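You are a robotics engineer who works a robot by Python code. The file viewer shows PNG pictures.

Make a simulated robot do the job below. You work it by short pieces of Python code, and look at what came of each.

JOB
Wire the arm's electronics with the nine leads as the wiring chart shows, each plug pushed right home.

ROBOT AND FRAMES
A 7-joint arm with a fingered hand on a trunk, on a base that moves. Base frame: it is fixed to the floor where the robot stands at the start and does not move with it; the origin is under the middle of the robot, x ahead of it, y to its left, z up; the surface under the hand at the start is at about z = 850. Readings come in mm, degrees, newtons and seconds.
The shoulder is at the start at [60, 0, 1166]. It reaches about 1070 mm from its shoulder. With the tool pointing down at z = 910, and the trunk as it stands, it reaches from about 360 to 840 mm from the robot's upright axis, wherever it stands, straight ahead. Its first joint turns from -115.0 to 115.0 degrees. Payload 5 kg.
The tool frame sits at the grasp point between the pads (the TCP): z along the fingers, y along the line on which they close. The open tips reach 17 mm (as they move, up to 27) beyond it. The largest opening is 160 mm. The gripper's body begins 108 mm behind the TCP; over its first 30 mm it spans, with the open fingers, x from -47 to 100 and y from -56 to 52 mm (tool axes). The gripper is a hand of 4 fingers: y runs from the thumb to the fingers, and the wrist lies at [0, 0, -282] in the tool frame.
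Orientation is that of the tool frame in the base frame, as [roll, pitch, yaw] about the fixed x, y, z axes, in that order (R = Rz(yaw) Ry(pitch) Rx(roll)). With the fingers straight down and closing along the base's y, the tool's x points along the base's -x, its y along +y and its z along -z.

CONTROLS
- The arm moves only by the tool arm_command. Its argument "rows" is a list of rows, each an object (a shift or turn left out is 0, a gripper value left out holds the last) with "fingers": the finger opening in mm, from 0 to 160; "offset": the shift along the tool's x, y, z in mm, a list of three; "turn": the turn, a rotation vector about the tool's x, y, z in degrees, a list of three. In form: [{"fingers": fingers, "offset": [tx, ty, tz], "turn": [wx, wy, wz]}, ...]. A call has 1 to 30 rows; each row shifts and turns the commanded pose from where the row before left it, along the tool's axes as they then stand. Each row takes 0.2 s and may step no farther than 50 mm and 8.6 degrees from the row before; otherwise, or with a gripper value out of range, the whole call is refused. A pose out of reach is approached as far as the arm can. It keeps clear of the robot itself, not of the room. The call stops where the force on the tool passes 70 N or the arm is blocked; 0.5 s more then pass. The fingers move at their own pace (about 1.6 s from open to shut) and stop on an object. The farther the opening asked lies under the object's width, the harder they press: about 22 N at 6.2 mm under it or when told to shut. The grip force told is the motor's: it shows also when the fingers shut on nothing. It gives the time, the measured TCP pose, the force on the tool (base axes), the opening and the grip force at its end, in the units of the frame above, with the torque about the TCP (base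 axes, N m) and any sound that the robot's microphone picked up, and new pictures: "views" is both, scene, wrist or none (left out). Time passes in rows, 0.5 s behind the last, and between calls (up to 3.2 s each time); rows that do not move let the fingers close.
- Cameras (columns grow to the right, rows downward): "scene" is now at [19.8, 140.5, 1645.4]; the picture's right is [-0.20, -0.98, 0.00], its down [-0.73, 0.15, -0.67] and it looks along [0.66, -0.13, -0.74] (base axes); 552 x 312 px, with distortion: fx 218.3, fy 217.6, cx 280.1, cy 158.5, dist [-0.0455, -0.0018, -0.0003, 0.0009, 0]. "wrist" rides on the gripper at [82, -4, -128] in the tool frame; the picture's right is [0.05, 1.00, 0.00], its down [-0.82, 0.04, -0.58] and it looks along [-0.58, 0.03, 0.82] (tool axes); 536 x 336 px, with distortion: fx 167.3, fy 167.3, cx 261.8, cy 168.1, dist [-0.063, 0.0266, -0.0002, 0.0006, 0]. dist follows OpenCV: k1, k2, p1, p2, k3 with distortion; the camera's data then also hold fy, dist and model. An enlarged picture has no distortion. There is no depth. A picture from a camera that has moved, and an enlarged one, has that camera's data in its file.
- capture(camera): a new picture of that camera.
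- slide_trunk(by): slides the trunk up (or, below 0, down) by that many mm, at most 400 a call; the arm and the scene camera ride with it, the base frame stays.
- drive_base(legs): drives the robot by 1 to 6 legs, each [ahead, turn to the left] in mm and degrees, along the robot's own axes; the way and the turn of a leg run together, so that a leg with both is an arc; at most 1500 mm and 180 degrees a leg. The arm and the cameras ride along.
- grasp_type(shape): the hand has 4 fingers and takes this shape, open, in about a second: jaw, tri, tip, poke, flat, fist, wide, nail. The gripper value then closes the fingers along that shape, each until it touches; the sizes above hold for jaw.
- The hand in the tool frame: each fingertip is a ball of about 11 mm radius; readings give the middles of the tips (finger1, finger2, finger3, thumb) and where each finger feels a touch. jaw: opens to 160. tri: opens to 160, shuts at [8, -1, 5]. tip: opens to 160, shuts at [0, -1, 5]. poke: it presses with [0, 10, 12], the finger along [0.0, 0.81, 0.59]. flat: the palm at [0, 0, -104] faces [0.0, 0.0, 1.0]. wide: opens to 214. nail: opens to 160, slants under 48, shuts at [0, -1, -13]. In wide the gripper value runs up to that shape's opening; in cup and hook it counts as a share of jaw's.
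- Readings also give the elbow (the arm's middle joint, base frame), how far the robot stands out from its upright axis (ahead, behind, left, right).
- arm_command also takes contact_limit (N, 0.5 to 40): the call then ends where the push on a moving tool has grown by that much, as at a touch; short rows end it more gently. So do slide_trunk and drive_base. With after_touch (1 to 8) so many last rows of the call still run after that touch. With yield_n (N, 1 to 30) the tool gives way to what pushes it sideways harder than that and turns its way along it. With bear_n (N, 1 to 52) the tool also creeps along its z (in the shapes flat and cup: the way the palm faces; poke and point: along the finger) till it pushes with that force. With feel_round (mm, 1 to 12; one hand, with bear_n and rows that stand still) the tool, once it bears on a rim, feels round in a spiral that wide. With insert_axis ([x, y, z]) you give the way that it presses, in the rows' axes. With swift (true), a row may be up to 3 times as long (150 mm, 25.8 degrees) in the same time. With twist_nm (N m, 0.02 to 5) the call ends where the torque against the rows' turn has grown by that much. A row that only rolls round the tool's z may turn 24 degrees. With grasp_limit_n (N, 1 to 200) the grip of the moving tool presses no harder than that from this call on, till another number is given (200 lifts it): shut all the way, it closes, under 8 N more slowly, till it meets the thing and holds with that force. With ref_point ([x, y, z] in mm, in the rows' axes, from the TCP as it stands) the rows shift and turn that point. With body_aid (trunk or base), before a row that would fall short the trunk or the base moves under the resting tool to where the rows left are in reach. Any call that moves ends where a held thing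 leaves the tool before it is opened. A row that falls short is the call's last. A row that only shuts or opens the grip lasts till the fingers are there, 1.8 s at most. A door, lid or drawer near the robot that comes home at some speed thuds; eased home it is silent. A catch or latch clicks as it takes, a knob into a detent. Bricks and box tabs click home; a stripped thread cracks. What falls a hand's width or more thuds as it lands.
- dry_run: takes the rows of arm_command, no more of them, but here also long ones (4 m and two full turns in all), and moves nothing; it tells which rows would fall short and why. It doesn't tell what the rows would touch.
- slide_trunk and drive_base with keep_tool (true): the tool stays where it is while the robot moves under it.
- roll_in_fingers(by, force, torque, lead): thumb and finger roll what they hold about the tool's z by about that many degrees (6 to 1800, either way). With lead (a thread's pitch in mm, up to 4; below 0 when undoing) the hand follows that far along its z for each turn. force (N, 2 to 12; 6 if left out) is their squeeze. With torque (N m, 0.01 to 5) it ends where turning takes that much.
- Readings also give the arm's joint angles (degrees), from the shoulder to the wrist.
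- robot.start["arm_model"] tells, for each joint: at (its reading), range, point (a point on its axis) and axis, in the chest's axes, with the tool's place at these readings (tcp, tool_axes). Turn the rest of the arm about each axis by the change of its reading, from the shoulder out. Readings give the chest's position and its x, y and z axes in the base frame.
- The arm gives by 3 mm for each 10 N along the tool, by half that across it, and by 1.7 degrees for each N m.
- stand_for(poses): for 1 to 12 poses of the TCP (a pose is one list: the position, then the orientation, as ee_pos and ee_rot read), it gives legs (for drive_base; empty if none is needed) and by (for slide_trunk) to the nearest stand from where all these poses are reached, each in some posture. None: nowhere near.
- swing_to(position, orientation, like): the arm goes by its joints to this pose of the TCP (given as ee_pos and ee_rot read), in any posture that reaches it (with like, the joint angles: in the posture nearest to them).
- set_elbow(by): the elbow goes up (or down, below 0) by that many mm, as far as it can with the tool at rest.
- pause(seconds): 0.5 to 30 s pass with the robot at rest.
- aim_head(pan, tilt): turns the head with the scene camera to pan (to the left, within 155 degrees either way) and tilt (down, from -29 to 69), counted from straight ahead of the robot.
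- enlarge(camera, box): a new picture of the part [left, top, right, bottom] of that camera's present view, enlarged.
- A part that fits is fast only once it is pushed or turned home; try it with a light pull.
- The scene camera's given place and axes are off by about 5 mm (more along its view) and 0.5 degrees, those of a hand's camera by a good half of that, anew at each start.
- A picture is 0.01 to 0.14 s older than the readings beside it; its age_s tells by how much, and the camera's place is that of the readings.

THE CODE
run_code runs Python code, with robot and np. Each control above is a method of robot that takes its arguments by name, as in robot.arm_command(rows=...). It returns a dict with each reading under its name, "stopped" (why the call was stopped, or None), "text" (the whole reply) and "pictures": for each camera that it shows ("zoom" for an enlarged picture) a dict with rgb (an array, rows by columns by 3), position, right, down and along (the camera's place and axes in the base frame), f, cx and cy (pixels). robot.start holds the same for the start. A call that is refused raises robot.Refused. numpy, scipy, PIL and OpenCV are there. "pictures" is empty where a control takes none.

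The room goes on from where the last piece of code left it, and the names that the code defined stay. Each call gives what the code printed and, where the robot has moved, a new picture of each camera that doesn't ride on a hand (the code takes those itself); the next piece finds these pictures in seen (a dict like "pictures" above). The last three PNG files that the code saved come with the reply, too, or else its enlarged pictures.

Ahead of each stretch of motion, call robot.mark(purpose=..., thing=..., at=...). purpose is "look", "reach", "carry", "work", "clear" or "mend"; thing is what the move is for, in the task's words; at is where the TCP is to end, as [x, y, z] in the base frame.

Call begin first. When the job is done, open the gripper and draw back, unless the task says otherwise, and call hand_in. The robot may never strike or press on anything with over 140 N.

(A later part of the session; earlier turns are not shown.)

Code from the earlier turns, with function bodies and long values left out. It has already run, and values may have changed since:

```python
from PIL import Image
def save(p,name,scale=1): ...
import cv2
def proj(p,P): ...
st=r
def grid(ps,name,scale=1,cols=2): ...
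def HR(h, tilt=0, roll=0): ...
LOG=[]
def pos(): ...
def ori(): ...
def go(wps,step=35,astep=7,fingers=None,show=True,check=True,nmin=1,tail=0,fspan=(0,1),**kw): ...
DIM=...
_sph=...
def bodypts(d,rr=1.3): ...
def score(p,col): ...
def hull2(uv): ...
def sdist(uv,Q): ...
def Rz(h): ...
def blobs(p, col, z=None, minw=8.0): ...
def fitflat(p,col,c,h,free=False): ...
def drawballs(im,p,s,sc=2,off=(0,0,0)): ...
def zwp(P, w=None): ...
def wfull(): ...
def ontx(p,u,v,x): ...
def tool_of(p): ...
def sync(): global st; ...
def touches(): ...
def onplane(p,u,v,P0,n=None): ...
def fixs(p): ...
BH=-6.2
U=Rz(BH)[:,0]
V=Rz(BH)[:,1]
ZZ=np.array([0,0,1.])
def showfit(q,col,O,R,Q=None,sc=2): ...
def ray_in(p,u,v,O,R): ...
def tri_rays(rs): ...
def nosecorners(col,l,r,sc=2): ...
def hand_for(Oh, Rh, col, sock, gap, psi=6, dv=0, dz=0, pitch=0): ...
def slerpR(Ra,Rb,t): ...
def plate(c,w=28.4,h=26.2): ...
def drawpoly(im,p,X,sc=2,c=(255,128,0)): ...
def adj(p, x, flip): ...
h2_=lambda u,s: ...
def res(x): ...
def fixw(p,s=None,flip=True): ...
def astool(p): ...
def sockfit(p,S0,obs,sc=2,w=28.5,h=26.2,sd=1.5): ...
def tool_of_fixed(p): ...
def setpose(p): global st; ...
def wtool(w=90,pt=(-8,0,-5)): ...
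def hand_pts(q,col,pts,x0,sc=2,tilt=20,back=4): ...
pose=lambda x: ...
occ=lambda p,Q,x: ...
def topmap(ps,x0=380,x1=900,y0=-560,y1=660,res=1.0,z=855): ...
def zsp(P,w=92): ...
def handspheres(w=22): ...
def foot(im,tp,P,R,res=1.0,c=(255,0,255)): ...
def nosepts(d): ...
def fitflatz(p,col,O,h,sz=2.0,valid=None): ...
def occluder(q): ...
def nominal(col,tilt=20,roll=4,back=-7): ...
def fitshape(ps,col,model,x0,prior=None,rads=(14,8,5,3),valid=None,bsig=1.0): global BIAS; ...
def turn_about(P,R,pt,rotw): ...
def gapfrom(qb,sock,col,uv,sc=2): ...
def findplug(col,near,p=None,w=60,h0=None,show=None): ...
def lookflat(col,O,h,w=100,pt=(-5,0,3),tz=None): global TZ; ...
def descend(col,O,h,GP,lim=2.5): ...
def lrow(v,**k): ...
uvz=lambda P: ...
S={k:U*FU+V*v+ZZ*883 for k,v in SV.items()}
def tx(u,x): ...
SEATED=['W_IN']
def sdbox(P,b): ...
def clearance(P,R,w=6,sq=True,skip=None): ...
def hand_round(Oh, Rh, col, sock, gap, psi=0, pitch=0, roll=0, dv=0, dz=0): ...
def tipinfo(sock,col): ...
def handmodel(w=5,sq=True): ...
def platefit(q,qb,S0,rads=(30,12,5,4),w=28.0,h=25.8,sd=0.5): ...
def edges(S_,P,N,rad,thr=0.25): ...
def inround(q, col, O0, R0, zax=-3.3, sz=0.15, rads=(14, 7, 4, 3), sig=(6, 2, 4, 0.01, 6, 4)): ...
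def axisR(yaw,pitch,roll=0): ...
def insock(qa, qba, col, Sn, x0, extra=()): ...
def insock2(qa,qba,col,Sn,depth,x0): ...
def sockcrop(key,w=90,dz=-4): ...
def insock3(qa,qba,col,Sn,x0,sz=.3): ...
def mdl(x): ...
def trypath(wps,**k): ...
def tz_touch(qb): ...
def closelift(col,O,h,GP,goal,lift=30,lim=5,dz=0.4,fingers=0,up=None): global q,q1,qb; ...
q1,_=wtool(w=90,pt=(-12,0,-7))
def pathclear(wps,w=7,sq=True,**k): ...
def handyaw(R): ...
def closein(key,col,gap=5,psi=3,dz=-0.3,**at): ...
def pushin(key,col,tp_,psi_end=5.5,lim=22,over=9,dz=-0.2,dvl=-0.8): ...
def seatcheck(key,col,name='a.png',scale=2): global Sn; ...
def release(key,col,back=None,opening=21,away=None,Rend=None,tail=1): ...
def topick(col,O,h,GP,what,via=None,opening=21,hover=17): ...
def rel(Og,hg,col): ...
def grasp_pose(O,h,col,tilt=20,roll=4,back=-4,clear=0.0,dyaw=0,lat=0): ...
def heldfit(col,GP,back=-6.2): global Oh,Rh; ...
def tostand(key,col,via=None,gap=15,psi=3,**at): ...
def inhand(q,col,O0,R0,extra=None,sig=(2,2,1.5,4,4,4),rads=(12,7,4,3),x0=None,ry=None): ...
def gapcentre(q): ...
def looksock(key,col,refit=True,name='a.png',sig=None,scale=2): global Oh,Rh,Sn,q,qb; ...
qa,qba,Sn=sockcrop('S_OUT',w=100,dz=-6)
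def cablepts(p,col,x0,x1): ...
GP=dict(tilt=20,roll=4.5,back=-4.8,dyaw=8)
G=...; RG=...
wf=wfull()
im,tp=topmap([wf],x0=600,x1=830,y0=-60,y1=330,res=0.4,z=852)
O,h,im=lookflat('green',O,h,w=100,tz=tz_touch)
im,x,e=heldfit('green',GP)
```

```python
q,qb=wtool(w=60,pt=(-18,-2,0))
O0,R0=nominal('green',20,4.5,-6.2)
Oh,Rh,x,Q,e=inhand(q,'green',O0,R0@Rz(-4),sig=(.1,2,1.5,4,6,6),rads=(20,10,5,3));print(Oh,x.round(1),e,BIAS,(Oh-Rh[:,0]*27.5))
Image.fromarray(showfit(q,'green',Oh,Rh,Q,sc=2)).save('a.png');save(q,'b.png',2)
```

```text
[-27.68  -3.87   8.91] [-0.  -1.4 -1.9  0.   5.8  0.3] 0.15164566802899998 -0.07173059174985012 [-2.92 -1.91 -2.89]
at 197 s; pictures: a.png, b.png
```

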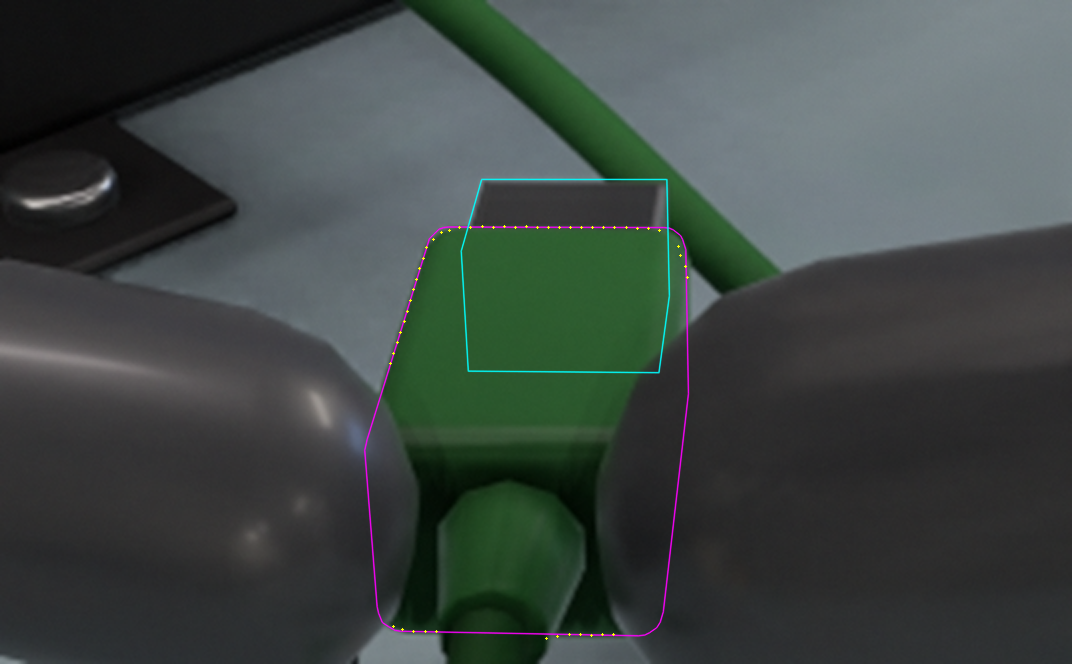

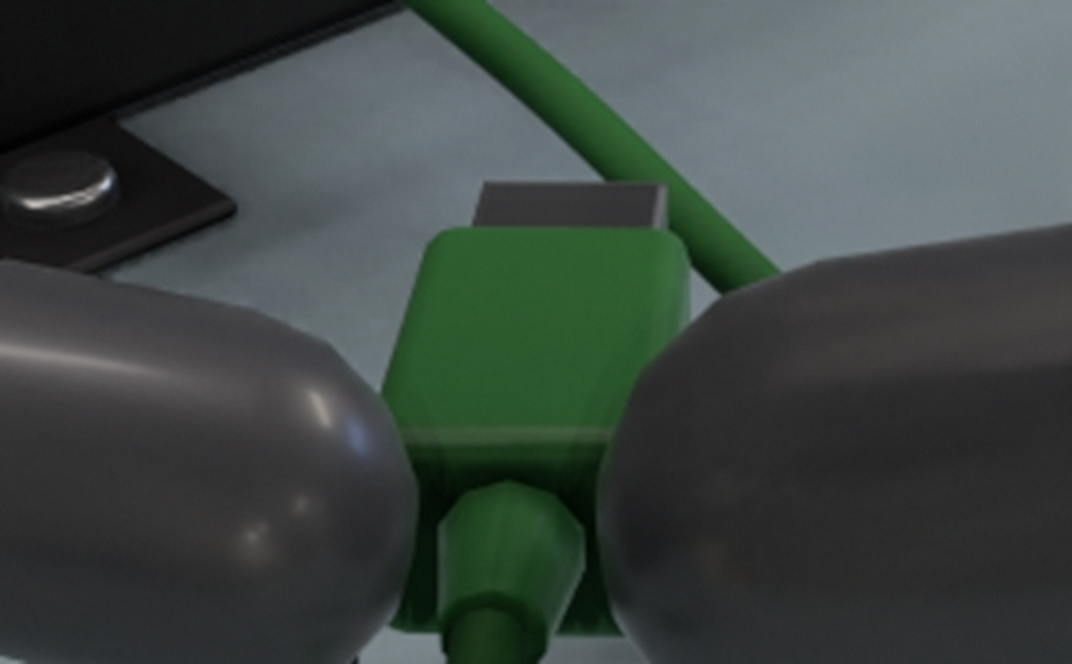

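```python
tp_=tostand('E_IN','green',via=lambda P,R:[(pos()*0.5+(P-U*35)*0.5+ZZ*14,slerpR(ori(),R,0.55))],gap=12,psi=0)
```

```text
path {}
| t=199.8 ee_pos=[770.3, 119.6, 881.6] ee_rot=[175.3, 25.8, 175.6] contact_force=[-0.5, -0.3, 0.2] moment=[0.0, 0.01, 0.0] gripper_width=7.4 finger_force=2.9 fingertips=[[29.7, 113.6, -5.8], [0.1, 14.4, -11.5], [-30.2, 108.9, -3.5], [0.3, -17.9, -13.7]] joint angles=[0.9, 37.1, 15.8, 114.5, -78.0, 13.0, -8.4]
    {'mean force': [-0.12, 0.13, 0.09], 'touch': [None, [-4.6, 7.3, -1.2], None, [-7.9, -9.2, -2.2]], "joints allow a turn about the tool's z of": [320.0, -160.0]}
in-hand change [-0.   0.3 -0.8 -0.9  2.3  0.5] e 0.16 bias 1.1 50
socket [808.  199.  884.1] 58 0.08
tip u,v,z [-11.    0.8  -1. ] yaw,pitch,roll [ 0.3  2.2 -0.7] F [-0.5 -0.4  0.2]
at 200 s; pictures: scene, a.png
```

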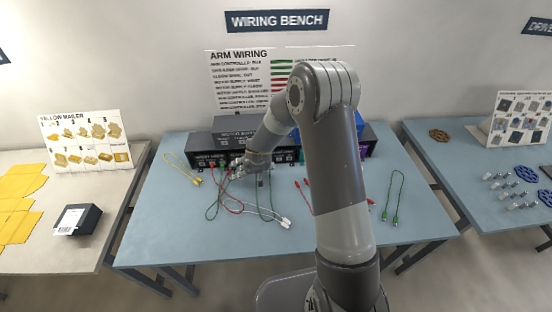

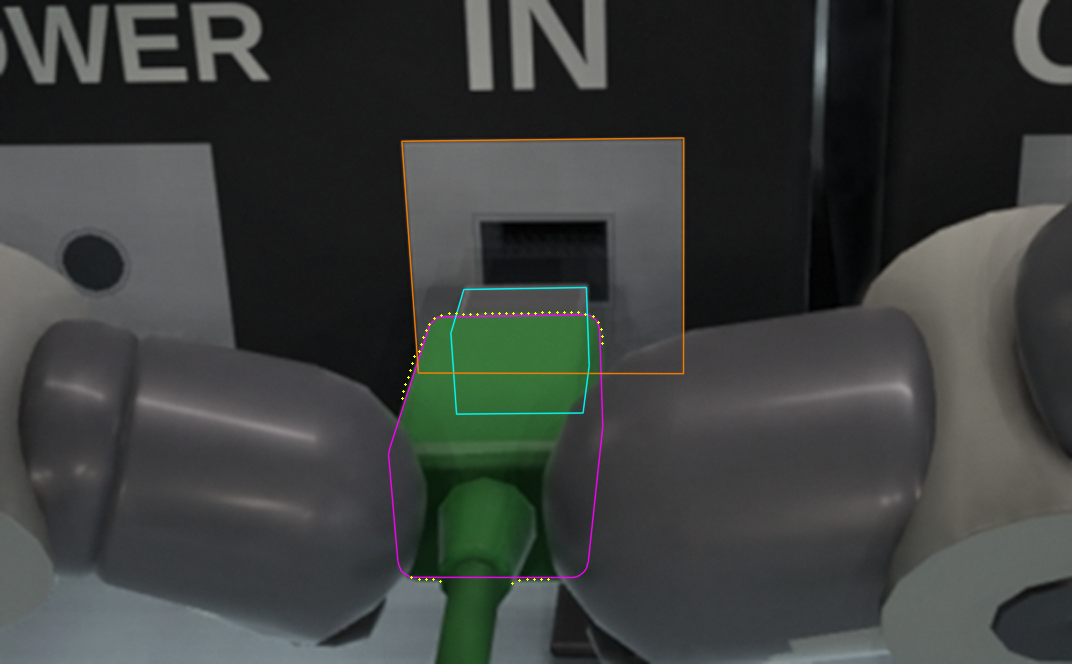

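```python
tp_=closein('E_IN','green',gap=4,psi=0,dz=0.0,pitch=1.5)
```

```text
| t=201.1 ee_pos=[776.4, 119.4, 880.0] ee_rot=[174.7, 26.4, 175.4] contact_force=[-0.2, -0.9, 0.0] moment=[0.0, 0.02, 0.02] gripper_width=7.4 finger_force=2.9 fingertips=[[29.8, 116.0, -6.9], [0.1, 14.4, -11.5], [-30.2, 109.5, -3.6], [0.3, -17.9, -13.7]] joint angles=[0.5, 37.4, 14.9, 113.8, -78.8, 11.9, -7.1]
    {'mean force': [0.41, -0.05, -0.09], 'touch': [None, [-4.9, 6.9, -1.3], None, [-7.4, -10.2, -1.9]], "joints allow a turn about the tool's z of": [320.0, -170.0]}
in-hand change [-0.  -0.  -0.1 -0.1  0.2 -0. ] e 0.16 bias 1.1 50
socket [807.5 200.3 883.6] 56 0.1
tip u,v,z [-4.5  0.2 -0.9] yaw,pitch,roll [ 0.4  1.9 -0.2] F [-0.1 -0.9  0. ]
at 201 s; pictures: scene, a.png
```

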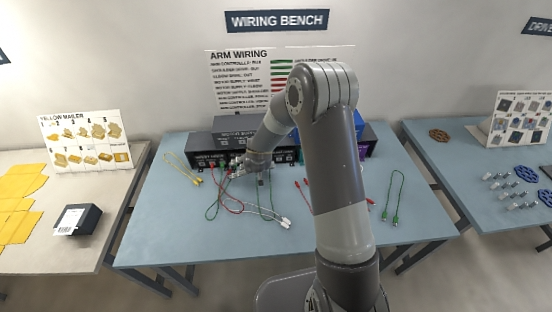

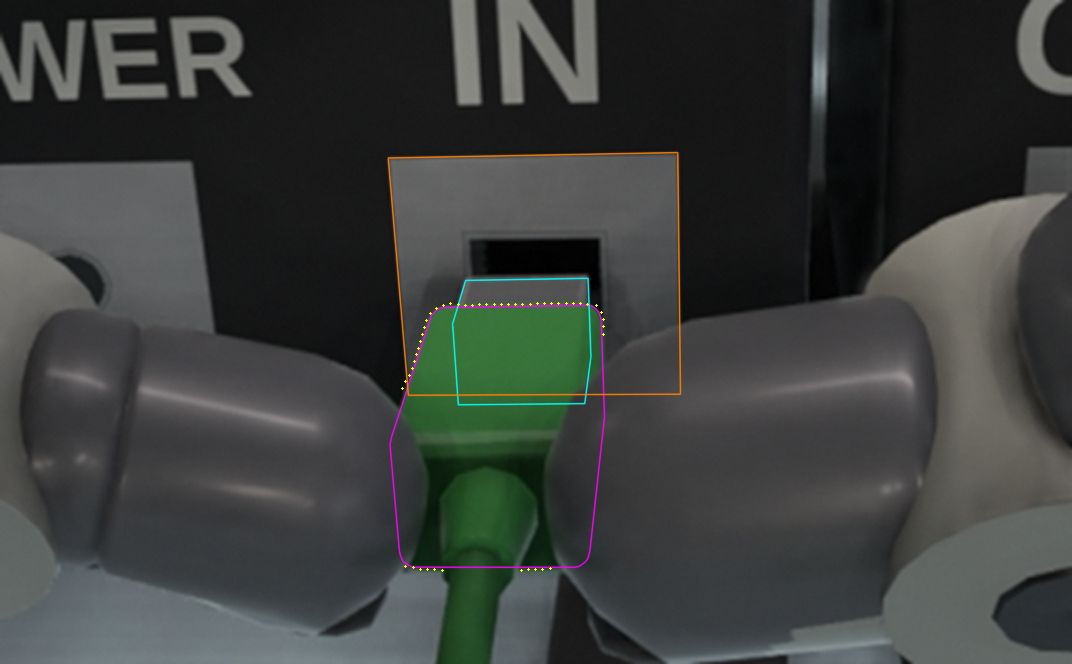

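```python
r=pushin('E_IN','green',tp_,psi_end=4.5,lim=18,over=9,dz=-0.4,dvl=0.3)
x=seatcheck('E_IN','green')
```

```text
| t=205.4 ee_pos=[798.0, 117.5, 880.4] ee_rot=[174.3, 26.4, 175.9] contact_force=[-14.0, 2.5, 0.3] moment=[-0.2, -0.13, 0.09] gripper_width=9.2 finger_force=5.4 fingertips=[[30.7, 104.6, 0.0], [-0.2, 14.6, -12.0], [-30.3, 100.6, 1.4], [0.3, -17.9, -13.7]] joint angles=[4.8, 40.1, 19.2, 110.0, -74.6, 14.2, -15.7]
    {'touch': [None, [-4.0, 7.9, -9.0], [-39.4, 100.4, 4.9], [-5.7, -9.1, -6.3]], "joints allow a turn about the tool's z of": [320.0, -160.0]}
socket [808.1 199.1 883.6] 39 0.11
seat: gap 0.5 yaw 3.0 pitch 0.4 dv 0.7 roll 1.7 e 0.25 45
at 205 s; pictures: scene, a.png
```

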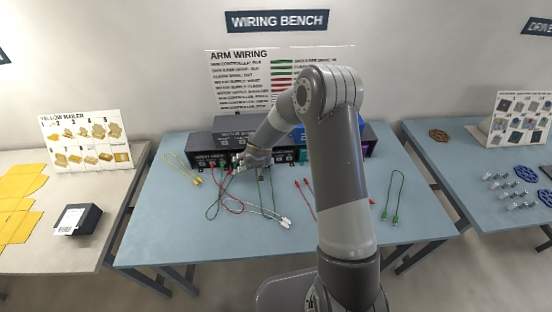

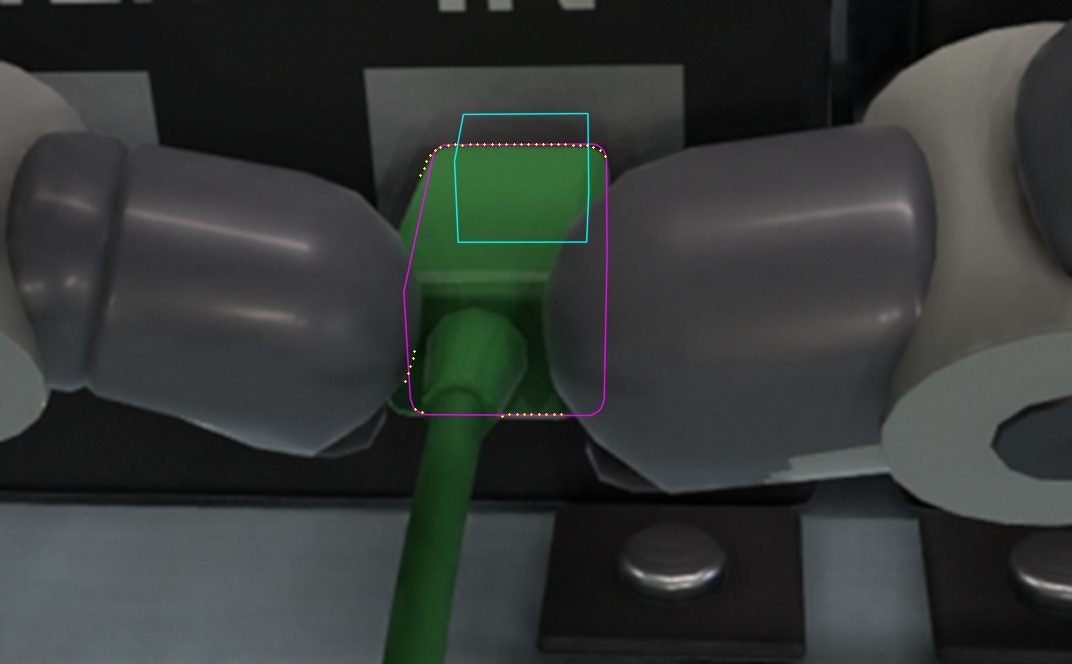

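```python
def seatcheck(key,col,name='a.png',scale=2,w=80,sy=1.2):
    global Sn
    qa,qba,Sn=sockcrop(key,w=w,dz=-6);d=DIM[col];B=bodypts(d)
    mdl=lambda x:(B-[x[0],0,0])@axisR(x[1],x[2],x[4]).T+Sn+V*x[3]
    best=None
    for g0 in (1,3.5):
        x,Qs,e=fitshape([qba],col,mdl,[g0,0,0,0,0],prior=lambda x:[x[2]/.5,x[3]/.4,x[1]/sy,x[4]/1.5],rads=(12,8,5,3),valid=occluder(qa),bsig=.3)
        sc=len(Qs[0])-40*e
        if best is None or sc>best[0]: best=(sc,x,Qs,e)
    _,x,Qs,e=best
    print('seat: gap %.1f yaw %.1f pitch %.1f dv %.1f roll %.1f'%tuple(x),'e',round(e,2),len(Qs[0]))
    R=axisR(x[1],x[2],x[4]);im=showfit(qba,col,Sn+V*x[3]-R[:,0]*x[0],R,Qs[0],sc=scale);Image.fromarray(im).save(name);return x
x=seatcheck('E_IN','green');print(LOG[-1].get('heard'),LOG[-2].get('heard'),len(LOG),[l['t'] for l in LOG[-3:]],[None if t is None else uvz(t) for t in touches()])
```

```text
socket [808.2 199.1 883.6] 39 0.07
seat: gap 0.5 yaw -1.8 pitch 0.7 dv 0.8 roll -0.1 e 0.15 50
None None 111 [199.8, 201.1, 205.4] [None, array([780. , 209. , 890.8]), array([810.3, 303.6, 902.5]), array([784.1, 192.5, 887.6])]
at 205 s; pictures: a.png
```

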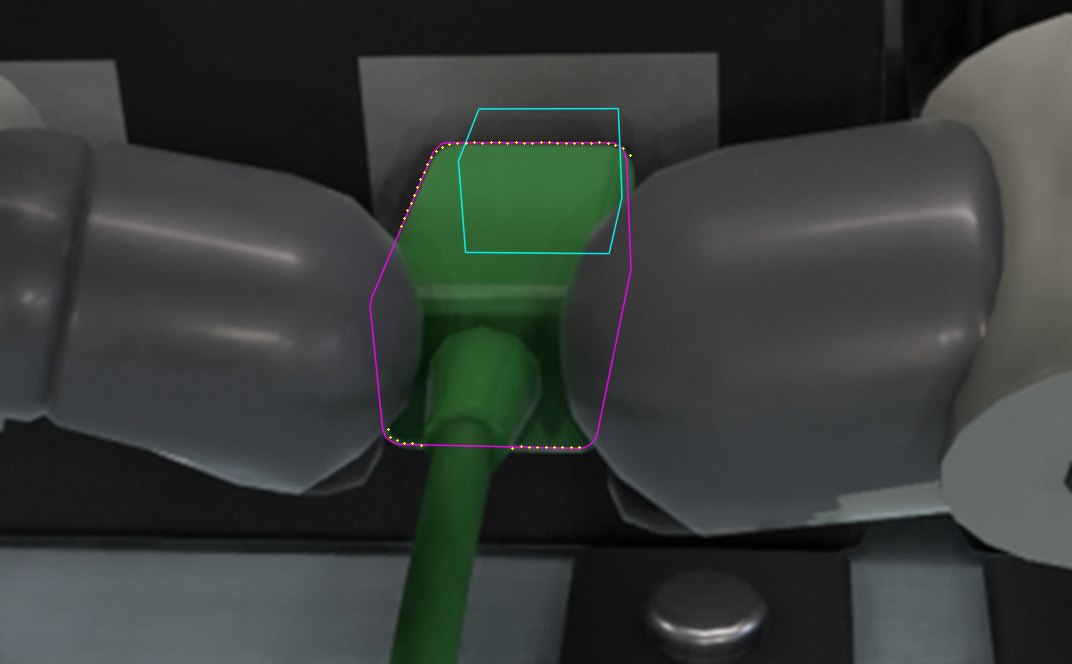

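```python
r=go([(pos()-V*0.7+U*1,None),(pos()-V*0.9+U*6,None)],step=1.0,contact_limit=9,check=False)
x=seatcheck('E_IN','green')
```

```text
| t=207.6 ee_pos=[800.3, 119.0, 880.0] ee_rot=[174.7, 26.7, 176.7] contact_force=[-6.4, 1.4, 0.5] moment=[-0.08, -0.1, 0.24] gripper_width=8.7 finger_force=5.0 fingertips=[[30.7, 104.6, 0.0], [-0.2, 14.6, -12.0], [-30.3, 100.6, 1.4], [-0.4, -18.0, -12.9]] joint angles=[4.3, 40.0, 18.8, 110.0, -75.0, 13.9, -15.8]
    {'stopped': "stopped in row 8: the force on the tool changed by as much as was asked; the commanded pose now lies on the row's line, as far along as the tool got", 'touch': [None, [-4.4, 8.3, -9.2], [-37.9, 98.5, 4.8], [-5.0, -9.4, -6.2]], "joints allow a turn about the tool's z of": [320.0, -160.0], 'heard': 'snap', 'stopped in row 8': "the force on the tool changed by as much as was asked; the commanded pose now lies on the row's line, as far along as the tool got"}
socket [808.5 199.9 883.2] 37 0.12
seat: gap -1.0 yaw -1.5 pitch 0.6 dv 0.9 roll 0.4 e 0.2 51
at 208 s; pictures: scene, a.png
```

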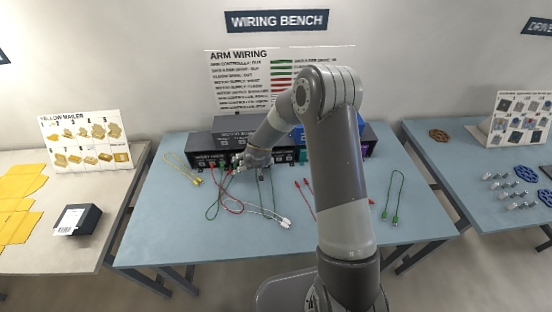

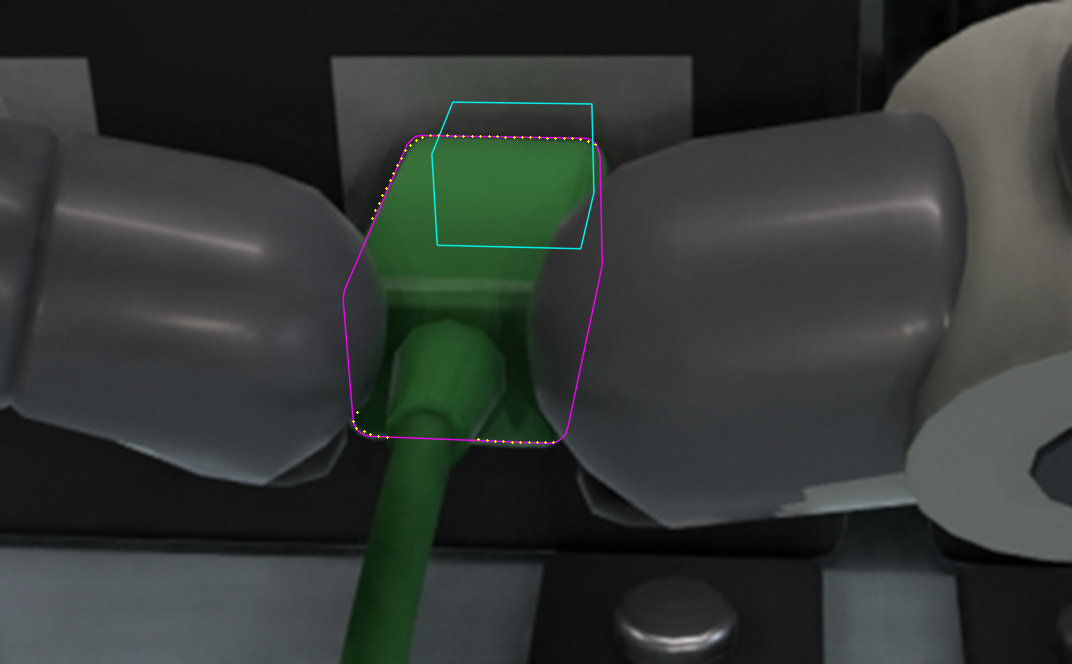

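```python
for l in LOG:
    if l['t']<112: print(l['t'],l.get('shape'),np.round(l['ee_pos']),np.round(l['ee_rot']),l['gripper_width'],l['finger_force'],l['fingertips'],l.get('touch'))
import os;print([f for f in os.listdir('.') if f.endswith('png')])
```

```text
.5, 6.6, -9.3], None, [1.2, -10.0, -10.1]]
34.1 nail [600. 382. 879.] [176.  20.  72.] 8.5 3.7 [[30.2, 105.9, -0.2], [0.5, 13.0, -11.6], [-29.7, 105.2, -1.0], [0.0, -19.5, -14.1]] [None, [0.4, 6.8, -2.7], None, [-3.2, -10.7, -2.0]]
34.6 nail [601. 382. 879.] [176.  20.  72.] 7.9 3.9 [[30.2, 107.1, -1.5], [0.5, 13.0, -11.6], [-30.4, 107.2, -2.2], [0.0, -19.5, -14.1]] [None, [0.3, 4.7, -1.7], None, [-1.5, -10.5, -2.0]]
35.3 nail [601. 382. 879.] [176.  20.  72.] 7.9 3.6 [[29.0, 109.5, -3.3], [0.5, 13.0, -11.6], [-29.7, 110.1, -4.5], [0.0, -19.5, -14.1]] [None, [0.4, 6.3, -1.8], None, [-2.5, -10.4, -1.4]]
39.4 nail [787. 276. 885.] [176.  19. 179.] 7.8 2.9 [[30.3, 109.0, -2.8], [0.5, 13.0, -11.6], [-29.6, 108.3, -2.7], [0.0, -19.5, -14.1]] [None, [0.3, 5.8, -1.9], None, [-1.9, -10.5, -2.3]]
41.8 nail [810. 269. 883.] [176.  17. 180.] 7.8 3.0 [[30.2, 110.1, -3.9], [0.5, 12.7, -11.0], [-29.8, 110.6, -3.7], [0.6, -17.9, -14.1]] [None, [0.0, 6.0, -2.0], None, [-0.4, -10.3, -2.3]]
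44.4 nail [824. 268. 886.] [ 177.   18. -177.] 7.7 2.6 [[30.2, 110.1, -3.9], [0.5, 12.7, -11.0], [-29.8, 110.6, -3.7], [0.6, -17.9, -14.1]] [None, [2.9, 6.5, -1.8], None, [-0.5, -10.0, -2.1]]
46.6 nail [769. 297. 863.] [ 172.   24. -148.] 7.7 2.5 [[30.0, 107.8, -3.6], [0.5, 12.7, -11.0], [-30.0, 108.1, -3.1], [0.6, -17.9, -14.1]] [None, [2.7, 6.4, -1.6], None, [1.2, -10.5, -2.5]]
47.9 nail [771. 296. 862.] [ 172.   24. -148.] 7.7 2.3 [[30.2, 110.1, -3.3], [0.5, 12.7, -11.0], [-29.6, 109.6, -3.8], [0.4, -19.9, -14.2]] [None, [0.4, 5.9, -2.0], None, [0.6, -10.1, -1.8]]
49.4 nail [771. 297. 862.] [ 172.   24. -148.] 23.1 0.1 [[29.1, 121.0, -12.0], [-0.1, 21.5, -10.5], [-30.7, 120.3, -11.6], [0.9, -25.0, -14.6]] None
50.9 nail [750. 280. 857.] [ 176.   25. -147.] 23.0 0.1 [[30.2, 123.9, -15.0], [-0.1, 21.5, -10.5], [-29.7, 124.7, -15.5], [0.9, -25.0, -14.6]] None
53.6 nail [743. 292. 872.] [176.  20. 164.] 23.0 0.0 [[30.2, 123.9, -15.0], [-0.1, 21.5, -10.5], [-29.7, 124.7, -15.5], [0.9, -25.0, -14.6]] None
55.0 nail [752. 294. 857.] [176.  20. 162.] 23.0 0.0 [[30.3, 124.5, -15.5], [-0.1, 21.5, -10.5], [-29.7, 124.7, -15.5], [0.9, -25.0, -14.6]] [[28.1, 120.2, -6.6], None, None, None]
56.4 nail [754. 294. 852.] [176.  20. 162.] 23.0 0.0 [[30.3, 124.5, -15.5], [-0.1, 21.5, -10.5], [-29.7, 124.7, -15.5], [0.9, -25.0, -14.6]] [[25.7, 120.1, -8.2], None, None, None]
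57.4 nail [754. 295. 852.] [176.  20. 162.] 23.2 0.0 [[29.6, 123.8, -14.4], [-0.1, 21.5, -10.5], [-29.7, 124.7, -15.5], [0.9, -25.0, -14.6]] [None, None, None, [8.6, -26.5, -2.5]]
59.4 nail [751. 294. 853.] [175.  20. 162.] 9.2 4.4 [[29.8, 117.1, -8.1], [-0.1, 13.1, -12.7], [-29.8, 110.5, -3.9], [0.0, -19.1, -14.1]] [[32.5, 116.4, -0.3], [-5.4, 6.0, -2.2], None, [-7.0, -9.2, -2.6]]
61.0 nail [751. 294. 882.] [176.  20. 162.] 8.2 3.4 [[29.8, 108.7, -2.7], [-0.1, 13.1, -12.7], [-30.3, 109.0, -2.7], [0.0, -19.1, -14.1]] [None, [-3.5, 6.4, -2.8], None, [-6.6, -9.8, -2.8]]
62.7 nail [790. 277. 875.] [176.  25. 177.] 8.6 3.0 [[30.3, 110.5, -4.2], [-0.1, 13.1, -12.7], [-30.7, 110.1, -4.1], [0.0, -19.1, -14.1]] [None, [-5.3, 6.2, -3.1], None, [-7.1, -10.0, -3.5]]
66.7 nail [810. 271. 881.] [176.  26. 179.] 8.0 4.8 [[30.5, 103.9, 1.5], [-0.1, 13.1, -12.7], [-29.8, 100.8, 1.8], [0.0, -19.1, -14.1]] [None, [-3.8, 6.2, -5.4], None, [-6.3, -9.8, -5.1]]
68.6 nail [814. 273. 880.] [176.  25. 180.] 8.7 4.9 [[30.5, 103.9, 1.5], [-0.1, 13.1, -12.7], [-29.8, 100.8, 1.8], [0.0, -19.1, -14.1]] [[33.9, 101.6, 10.1], [-3.9, 6.7, -9.1], None, [-5.3, -10.0, -6.0]]
70.7 nail [817. 272. 881.] [176.  26. 180.] 9.0 4.7 [[30.5, 103.9, 1.5], [-0.1, 13.1, -12.7], [-29.8, 100.8, 1.8], [0.0, -19.1, -14.1]] [None, [-3.8, 7.2, -8.5], None, [-3.7, -8.9, -8.9]]
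72.1 nail [816. 272. 881.] [176.  26. 180.] 8.7 4.7 [[30.5, 103.9, 1.5], [0.1, 14.3, -12.1], [-29.8, 100.8, 1.8], [0.0, -19.1, -14.1]] [None, [-4.3, 7.2, -7.8], None, [-3.9, -8.3, -9.4]]
74.1 nail [774. 273. 920.] [176.  25. 180.] 20.5 0.1 [[29.8, 122.9, -13.1], [-0.1, 20.8, -11.9], [-29.8, 124.6, -15.3], [0.3, -23.2, -14.5]] None
76.1 nail [702. 194. 869.] [177.  12. 158.] 20.5 0.2 [[29.8, 122.9, -13.1], [-0.1, 20.8, -11.9], [-29.8, 124.6, -15.3], [0.3, -23.2, -14.5]] None
77.3 nail [698. 190. 854.] [177.  12. 158.] 20.5 0.0 [[29.8, 122.9, -13.1], [-0.1, 20.8, -11.9], [-29.8, 124.6, -15.3], [0.3, -23.2, -14.5]] None
78.6 nail [698. 191. 852.] [177.  12. 158.] 20.5 0.1 [[29.8, 122.9, -13.1], [-0.1, 21.6, -12.1], [-29.8, 124.6, -15.3], [0.3, -23.2, -14.5]] [None, [1.9, 44.8, -8.1], None, None]
80.5 nail [697. 192. 854.] [176.  12. 157.] 5.5 5.3 [[29.1, 113.5, -5.7], [-0.2, 11.9, -12.3], [-29.8, 109.1, -3.5], [-0.2, -17.5, -13.8]] [[32.0, 112.0, 4.1], [-1.6, 5.2, -4.1], None, [-1.8, -6.8, -4.5]]
82.7 nail [698. 191. 882.] [177.  12. 158.] 5.1 3.2 [[30.3, 108.0, -3.2], [-0.2, 11.9, -12.3], [-29.2, 108.3, -3.0], [0.3, -15.9, -13.9]] [None, [-1.1, 4.7, -3.1], None, [-0.7, -8.0, -2.1]]
85.4 nail [799. 317. 880.] [-175.    9. -180.] 4.7 2.9 [[29.4, 109.3, -3.2], [-0.2, 11.9, -12.3], [-29.4, 109.9, -4.0], [0.3, -15.9, -13.9]] [None, [-2.9, 5.9, -1.6], None, [-1.5, -7.9, -2.2]]
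87.4 nail [811. 317. 877.] [-174.    8. -180.] 4.7 4.8 [[30.3, 107.0, -2.7], [-0.2, 11.9, -12.3], [-29.1, 104.6, -1.2], [0.3, -15.9, -13.9]] [None, [-3.0, 5.1, -1.9], None, [-2.5, -8.0, -2.6]]
89.0 nail [811. 315. 879.] [-171.    5. -179.] 4.6 3.3 [[29.4, 108.8, -3.0], [-0.2, 11.9, -12.3], [-30.5, 109.9, -2.9], [0.3, -15.9, -13.9]] [None, [-1.9, 5.2, -1.8], None, [-1.6, -7.8, -3.0]]
91.6 nail [822. 316. 880.] [-170.    5. -179.] 4.5 2.6 [[29.7, 109.1, -3.1], [-0.2, 11.9, -12.3], [-29.8, 110.2, -3.1], [0.3, -15.9, -13.9]] [None, [-5.1, 4.2, -2.1], [-42.0, 95.4, -26.0], [-6.5, -8.4, -1.0]]
93.6 nail [826. 314. 878.] [-170.    5. -176.] 1.3 2.2 [[29.7, 109.1, -3.1], [-0.2, 7.7, -12.8], [-29.4, 110.7, -4.1], [0.7, -14.4, -13.5]] [None, [-3.1, -1.5, -8.1], [-42.5, 40.3, -98.7], [-4.9, -3.2, -6.9]]
93.9 nail [826. 314. 878.] [-170.    5. -176.] 1.3 3.0 [[29.7, 109.1, -3.1], [-0.2, 7.7, -12.8], [-29.4, 110.7, -4.1], [0.7, -14.4, -13.5]] [None, [-3.0, -0.7, -7.9], [-42.8, 40.8, -99.6], [-3.1, -2.4, -8.1]]
95.9 nail [766. 320. 900.] [177.  12. 180.] 21.3 0.1 [[29.9, 121.8, -11.7], [-0.1, 21.1, -11.2], [-29.7, 118.6, -9.8], [-0.4, -23.5, -14.2]] None
97.5 nail [800. 312. 884.] [-172.   10. -177.] 17.3 0.1 [[29.5, 123.2, -13.9], [-0.4, 19.4, -10.7], [-30.0, 123.4, -12.4], [-0.4, -21.3, -13.3]] None
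99.0 nail [799. 312. 871.] [-172.   10. -177.] 17.3 0.2 [[29.5, 123.2, -13.9], [-0.4, 19.4, -10.7], [-30.0, 123.4, -12.4], [-0.4, -21.3, -13.3]] [None, None, None, [-7.3, -43.3, -8.3]]
100.3 nail [799. 312. 871.] [-172.   10. -177.] 0.0 4.5 [[29.5, 123.2, -13.9], [0.4, 7.2, -9.8], [-30.0, 122.2, -12.0], [-0.2, -12.6, -13.3]] [None, [-5.4, 0.1, -3.9], None, [-5.2, -3.3, -3.9]]
102.1 nail [802. 318. 877.] [-173.   10. -179.] 0.0 5.5 [[29.5, 103.4, 0.7], [0.4, 7.2, -9.8], [-30.0, 101.6, 2.2], [-0.7, -13.7, -13.4]] [[32.5, 105.1, 9.0], [-5.8, -0.9, -1.9], None, [-5.9, -3.7, -3.2]]
104.8 nail [806. 320. 876.] [-173.    9. -179.] 0.0 4.7 [[29.5, 103.4, 0.7], [0.4, 7.2, -9.8], [-29.8, 99.5, 1.8], [-0.7, -13.7, -13.4]] [[32.1, 104.1, 9.0], [-3.9, -0.1, -3.7], None, [-4.9, -3.8, -3.3]]
107.2 nail [813. 319. 878.] [-173.    9. -180.] 0.0 5.5 [[29.6, 101.8, 1.4], [-0.8, 8.5, -9.8], [-29.8, 99.5, 1.8], [-0.1, -13.9, -12.0]] [[31.6, 103.3, 11.2], [-3.6, 0.7, -3.4], None, [-6.7, -5.7, -1.5]]
108.5 nail [812. 319. 879.] [-173.   10. -180.] 0.0 4.5 [[29.8, 101.3, 2.5], [-0.8, 8.5, -9.8], [-29.8, 99.5, 1.8], [0.3, -12.6, -12.5]] [None, [-2.8, 0.7, -2.3], None, [-5.4, -5.0, -1.9]]
109.6 nail [809. 319. 879.] [-173.   10. -179.] 19.4 0.1 [[30.3, 124.3, -15.4], [0.3, 20.8, -12.8], [-30.3, 124.1, -14.2], [0.4, -23.4, -13.3]] None
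111.3 nail [764. 324. 916.] [178.  15. 178.] 19.7 0.1 [[30.3, 124.3, -15.4], [0.3, 20.8, -12.8], [-30.3, 124.1, -14.2], [0.4, -23.4, -13.3]] None
['za.png', 'a.png', 'c.png', 'z0.png', 'z3.png', 'z1.png', 'w0.png', 'z2.png', 'zc.png', 'zb.png', 'b.png']
at 208 s; pictures: none, as the robot has not moved
```

```python
for l in LOG:
    if l['t']<34: print(l['t'],l.get('shape'),np.round(l['ee_pos'],1),np.round(l['ee_rot']),l['contact_force'],l['gripper_width'],l['finger_force'],l['fingertips'],l.get('touch'))
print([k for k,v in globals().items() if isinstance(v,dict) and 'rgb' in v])
print(robot.start.keys())
```

```text
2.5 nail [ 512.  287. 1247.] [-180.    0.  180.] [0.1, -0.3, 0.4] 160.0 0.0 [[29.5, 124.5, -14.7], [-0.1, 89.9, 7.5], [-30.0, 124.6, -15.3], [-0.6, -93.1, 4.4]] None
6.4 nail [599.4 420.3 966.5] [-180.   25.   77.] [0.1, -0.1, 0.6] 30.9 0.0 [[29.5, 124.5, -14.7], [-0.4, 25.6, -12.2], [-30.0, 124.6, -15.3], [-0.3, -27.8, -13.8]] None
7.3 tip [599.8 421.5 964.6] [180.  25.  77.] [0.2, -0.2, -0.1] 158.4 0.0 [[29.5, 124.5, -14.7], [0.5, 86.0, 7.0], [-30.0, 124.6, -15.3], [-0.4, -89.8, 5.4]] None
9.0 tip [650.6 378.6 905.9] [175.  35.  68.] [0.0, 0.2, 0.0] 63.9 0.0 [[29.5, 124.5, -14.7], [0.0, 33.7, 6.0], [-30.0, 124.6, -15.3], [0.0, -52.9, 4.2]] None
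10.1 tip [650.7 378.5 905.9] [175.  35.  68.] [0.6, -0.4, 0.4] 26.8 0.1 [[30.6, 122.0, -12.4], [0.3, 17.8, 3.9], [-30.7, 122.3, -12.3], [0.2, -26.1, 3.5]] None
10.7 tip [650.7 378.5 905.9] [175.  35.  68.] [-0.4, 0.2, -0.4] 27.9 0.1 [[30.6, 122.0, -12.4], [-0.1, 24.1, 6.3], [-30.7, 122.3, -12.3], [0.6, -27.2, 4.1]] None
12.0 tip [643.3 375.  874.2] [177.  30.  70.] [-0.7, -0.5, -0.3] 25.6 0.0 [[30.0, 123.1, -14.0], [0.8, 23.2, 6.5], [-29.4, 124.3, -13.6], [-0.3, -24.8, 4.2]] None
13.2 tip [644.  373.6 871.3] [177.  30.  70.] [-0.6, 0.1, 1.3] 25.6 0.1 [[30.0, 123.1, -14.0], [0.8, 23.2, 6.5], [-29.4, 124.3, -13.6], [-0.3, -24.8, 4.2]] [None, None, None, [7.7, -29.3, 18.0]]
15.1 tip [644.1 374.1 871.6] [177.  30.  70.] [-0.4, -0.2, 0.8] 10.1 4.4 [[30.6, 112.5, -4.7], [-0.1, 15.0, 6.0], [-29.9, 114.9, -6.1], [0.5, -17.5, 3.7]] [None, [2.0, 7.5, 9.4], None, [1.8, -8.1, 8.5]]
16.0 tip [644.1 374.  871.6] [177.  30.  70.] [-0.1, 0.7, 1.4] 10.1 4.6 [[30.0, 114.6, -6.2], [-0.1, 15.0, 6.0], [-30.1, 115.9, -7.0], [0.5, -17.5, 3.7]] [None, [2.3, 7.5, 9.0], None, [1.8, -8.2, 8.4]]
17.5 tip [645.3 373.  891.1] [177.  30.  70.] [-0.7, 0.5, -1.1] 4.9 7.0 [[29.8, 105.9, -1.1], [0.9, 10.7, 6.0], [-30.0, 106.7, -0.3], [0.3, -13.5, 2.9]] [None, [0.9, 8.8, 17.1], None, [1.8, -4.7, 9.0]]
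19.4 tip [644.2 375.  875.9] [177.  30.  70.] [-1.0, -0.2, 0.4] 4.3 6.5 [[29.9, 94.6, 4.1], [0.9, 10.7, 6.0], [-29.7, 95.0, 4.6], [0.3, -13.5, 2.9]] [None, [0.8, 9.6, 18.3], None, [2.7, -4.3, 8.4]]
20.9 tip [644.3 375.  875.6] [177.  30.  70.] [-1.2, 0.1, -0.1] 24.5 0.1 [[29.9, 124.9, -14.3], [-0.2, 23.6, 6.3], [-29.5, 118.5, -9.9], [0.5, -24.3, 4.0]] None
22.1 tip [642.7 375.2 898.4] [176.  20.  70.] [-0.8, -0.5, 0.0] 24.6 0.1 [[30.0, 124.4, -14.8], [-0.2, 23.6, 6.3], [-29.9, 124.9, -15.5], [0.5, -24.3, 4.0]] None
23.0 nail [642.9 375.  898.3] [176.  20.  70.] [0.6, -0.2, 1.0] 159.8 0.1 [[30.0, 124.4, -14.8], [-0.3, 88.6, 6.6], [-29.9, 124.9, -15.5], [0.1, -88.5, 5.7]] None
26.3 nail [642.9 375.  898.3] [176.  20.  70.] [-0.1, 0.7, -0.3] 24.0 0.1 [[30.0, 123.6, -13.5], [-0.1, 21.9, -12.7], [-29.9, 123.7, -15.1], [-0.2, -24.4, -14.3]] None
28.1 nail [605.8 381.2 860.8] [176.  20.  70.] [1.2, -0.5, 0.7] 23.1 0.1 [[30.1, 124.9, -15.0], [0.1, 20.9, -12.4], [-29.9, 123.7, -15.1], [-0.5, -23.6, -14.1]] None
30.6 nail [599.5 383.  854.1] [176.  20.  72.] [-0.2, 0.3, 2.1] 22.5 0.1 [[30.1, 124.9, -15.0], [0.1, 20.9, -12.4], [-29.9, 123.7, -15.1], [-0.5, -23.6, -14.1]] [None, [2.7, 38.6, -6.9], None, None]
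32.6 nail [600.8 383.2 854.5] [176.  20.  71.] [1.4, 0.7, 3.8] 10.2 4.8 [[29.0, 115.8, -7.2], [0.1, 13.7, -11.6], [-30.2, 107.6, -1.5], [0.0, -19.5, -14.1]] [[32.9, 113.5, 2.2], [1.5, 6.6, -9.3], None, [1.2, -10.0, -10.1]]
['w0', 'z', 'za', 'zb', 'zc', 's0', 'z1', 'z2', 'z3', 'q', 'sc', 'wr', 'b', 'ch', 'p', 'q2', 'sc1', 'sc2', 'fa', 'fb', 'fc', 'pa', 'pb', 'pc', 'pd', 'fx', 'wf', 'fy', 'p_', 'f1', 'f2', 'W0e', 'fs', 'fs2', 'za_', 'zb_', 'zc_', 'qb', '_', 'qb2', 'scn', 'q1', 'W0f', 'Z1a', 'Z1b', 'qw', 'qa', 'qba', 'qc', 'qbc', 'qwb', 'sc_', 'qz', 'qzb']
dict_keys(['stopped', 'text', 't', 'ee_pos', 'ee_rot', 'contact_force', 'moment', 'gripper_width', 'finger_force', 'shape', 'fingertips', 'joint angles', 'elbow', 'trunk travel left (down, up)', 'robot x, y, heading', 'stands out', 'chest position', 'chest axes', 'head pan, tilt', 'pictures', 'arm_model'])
at 208 s; pictures: none, as the robot has not moved
```

```python
qa,qba=wtool(w=200,pt=(0,0,-20))
im=np.array(Image.fromarray(qa['rgb']).resize((1072,672),Image.LANCZOS))
for n,M in handmodel(st['gripper_width']).items():
    if n in('fin','thumb','F-','F+'):
        for m in M[[0,5,11]]:
            hh=hull2(proj(qa,m[:3]+m[3]*_sph));cv2.polylines(im,[np.round((hh+.5)*2-.5).astype(np.int32)],True,(255,0,255),1,cv2.LINE_AA)
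Image.fromarray(im).save('a.png')
save(zsp(S['E_PWR']-U*40,w=92),'b.png',2)
```

```text
at 208 s; pictures: a.png, b.png
```

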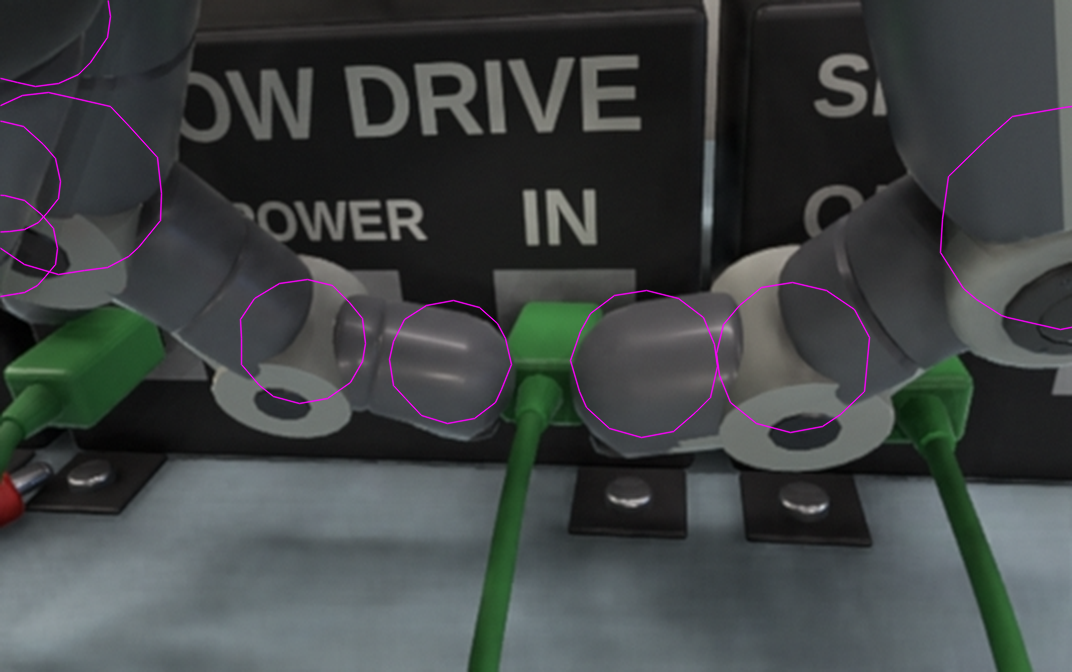

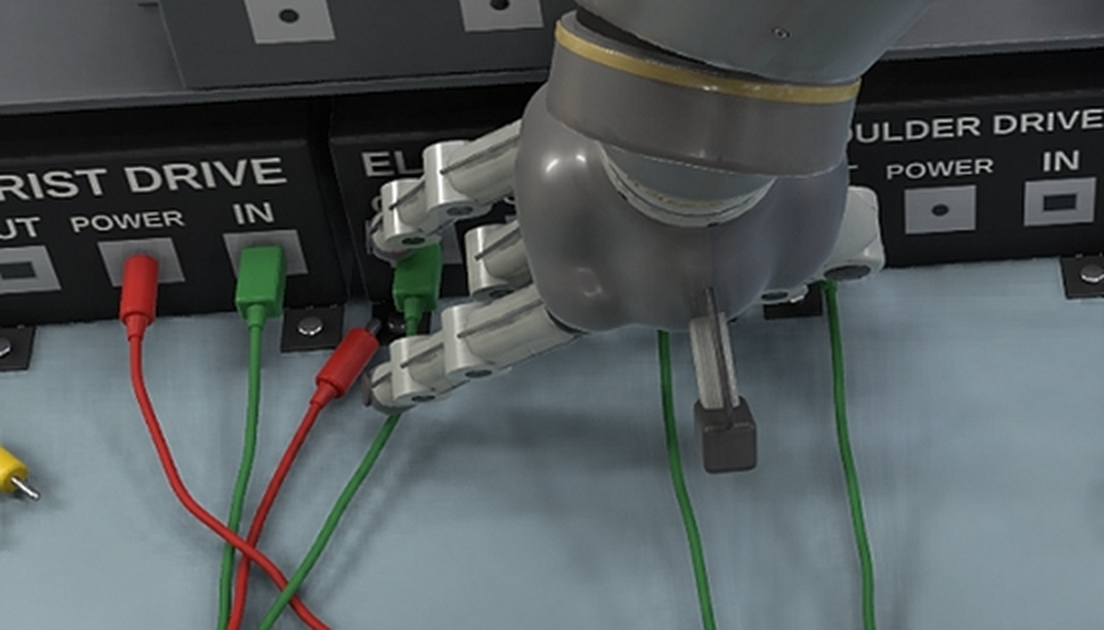

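```python
if 'E_IN' not in SEATED: SEATED.append('E_IN')
BC=np.array([-0.3,-2.0,-12.6])
def pocket_pose(sock,tilt,roll,psi,hb=6.0,gap=1.0,L=27.8):
    R=HR(BH+psi,tilt,roll);t=np.radians(tilt)
    db=max(9.0,8.6*np.cos(t)+10.3*np.sin(t)-1.0)
    c=sock-U*(gap+L+db)+ZZ*hb
    return c-R@BC,R
res_=[]
for tilt in (12,16,20,25,30,35,40):
    best=None
    for roll in np.arange(-6,9,1.5):
        for psi in (0,2,4,6,9,12,16):
            P,R=pocket_pose(S['E_PWR'],tilt,roll,psi);c=clearance(P,R,w=-1,sq=True);m=min([6]+list(c.values()))
            if best is None or m>best[0]: best=(m,roll,psi,c)
    print(tilt,best)
```

```text
12 (-1.7, np.float64(6.0), 2, {'thumb:E_IN': -1.7, 'F-:box': 1.4, 'F-:W_IN': -1.3})
16 (-1.5, np.float64(6.0), 2, {'thumb:E_IN': -1.5, 'F-:box': 1.8, 'F-:W_IN': 0.9})
20 (-0.9, np.float64(4.5), 2, {'thumb:E_IN': -0.9, 'F-:box': 2.3, 'F-:W_IN': 0.2})
25 (-0.2, np.float64(3.0), 2, {'thumb:E_IN': -0.2, 'F-:box': 3.0, 'F-:W_IN': 0.0})
30 (0.1, np.float64(3.0), 0, {'fin:E_OUT': 5.9, 'thumb:E_IN': 0.4, 'F-:box': 0.1, 'F-:W_IN': 2.7})
35 (1.1, np.float64(1.5), 0, {'fin:E_OUT': 5.3, 'thumb:E_IN': 1.1, 'F-:box': 1.1, 'F-:W_IN': 2.4})
40 (1.8, np.float64(0.0), 0, {'fin:E_OUT': 4.9, 'thumb:E_IN': 1.8, 'F+:tab': 2.6, 'F-:box': 2.3, 'F-:W_IN': 2.1})
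at 208 s; pictures: none, as the robot has not moved
```

```python
p=zsp([670,-66,856],w=70);save(p,'a.png',2)
for c,hh in blobs(p,'red'):
    O,h,d,e=fitflat(p,'red',c,hh);print(O,h,e)
sc_=fixs(robot.capture(camera='scene')['pictures']['scene']);wf=wfull()
im,tp=topmap([sc_],res=1.0);Image.fromarray(im).save('b.png')
```

```text
[695.26 -85.68 855.7 ] 10.801782236401811 0.056629925226794886
[687.23 -42.73 855.7 ] 10.727992115592034 0.08758873098881281
at 208 s; pictures: a.png, b.png
```

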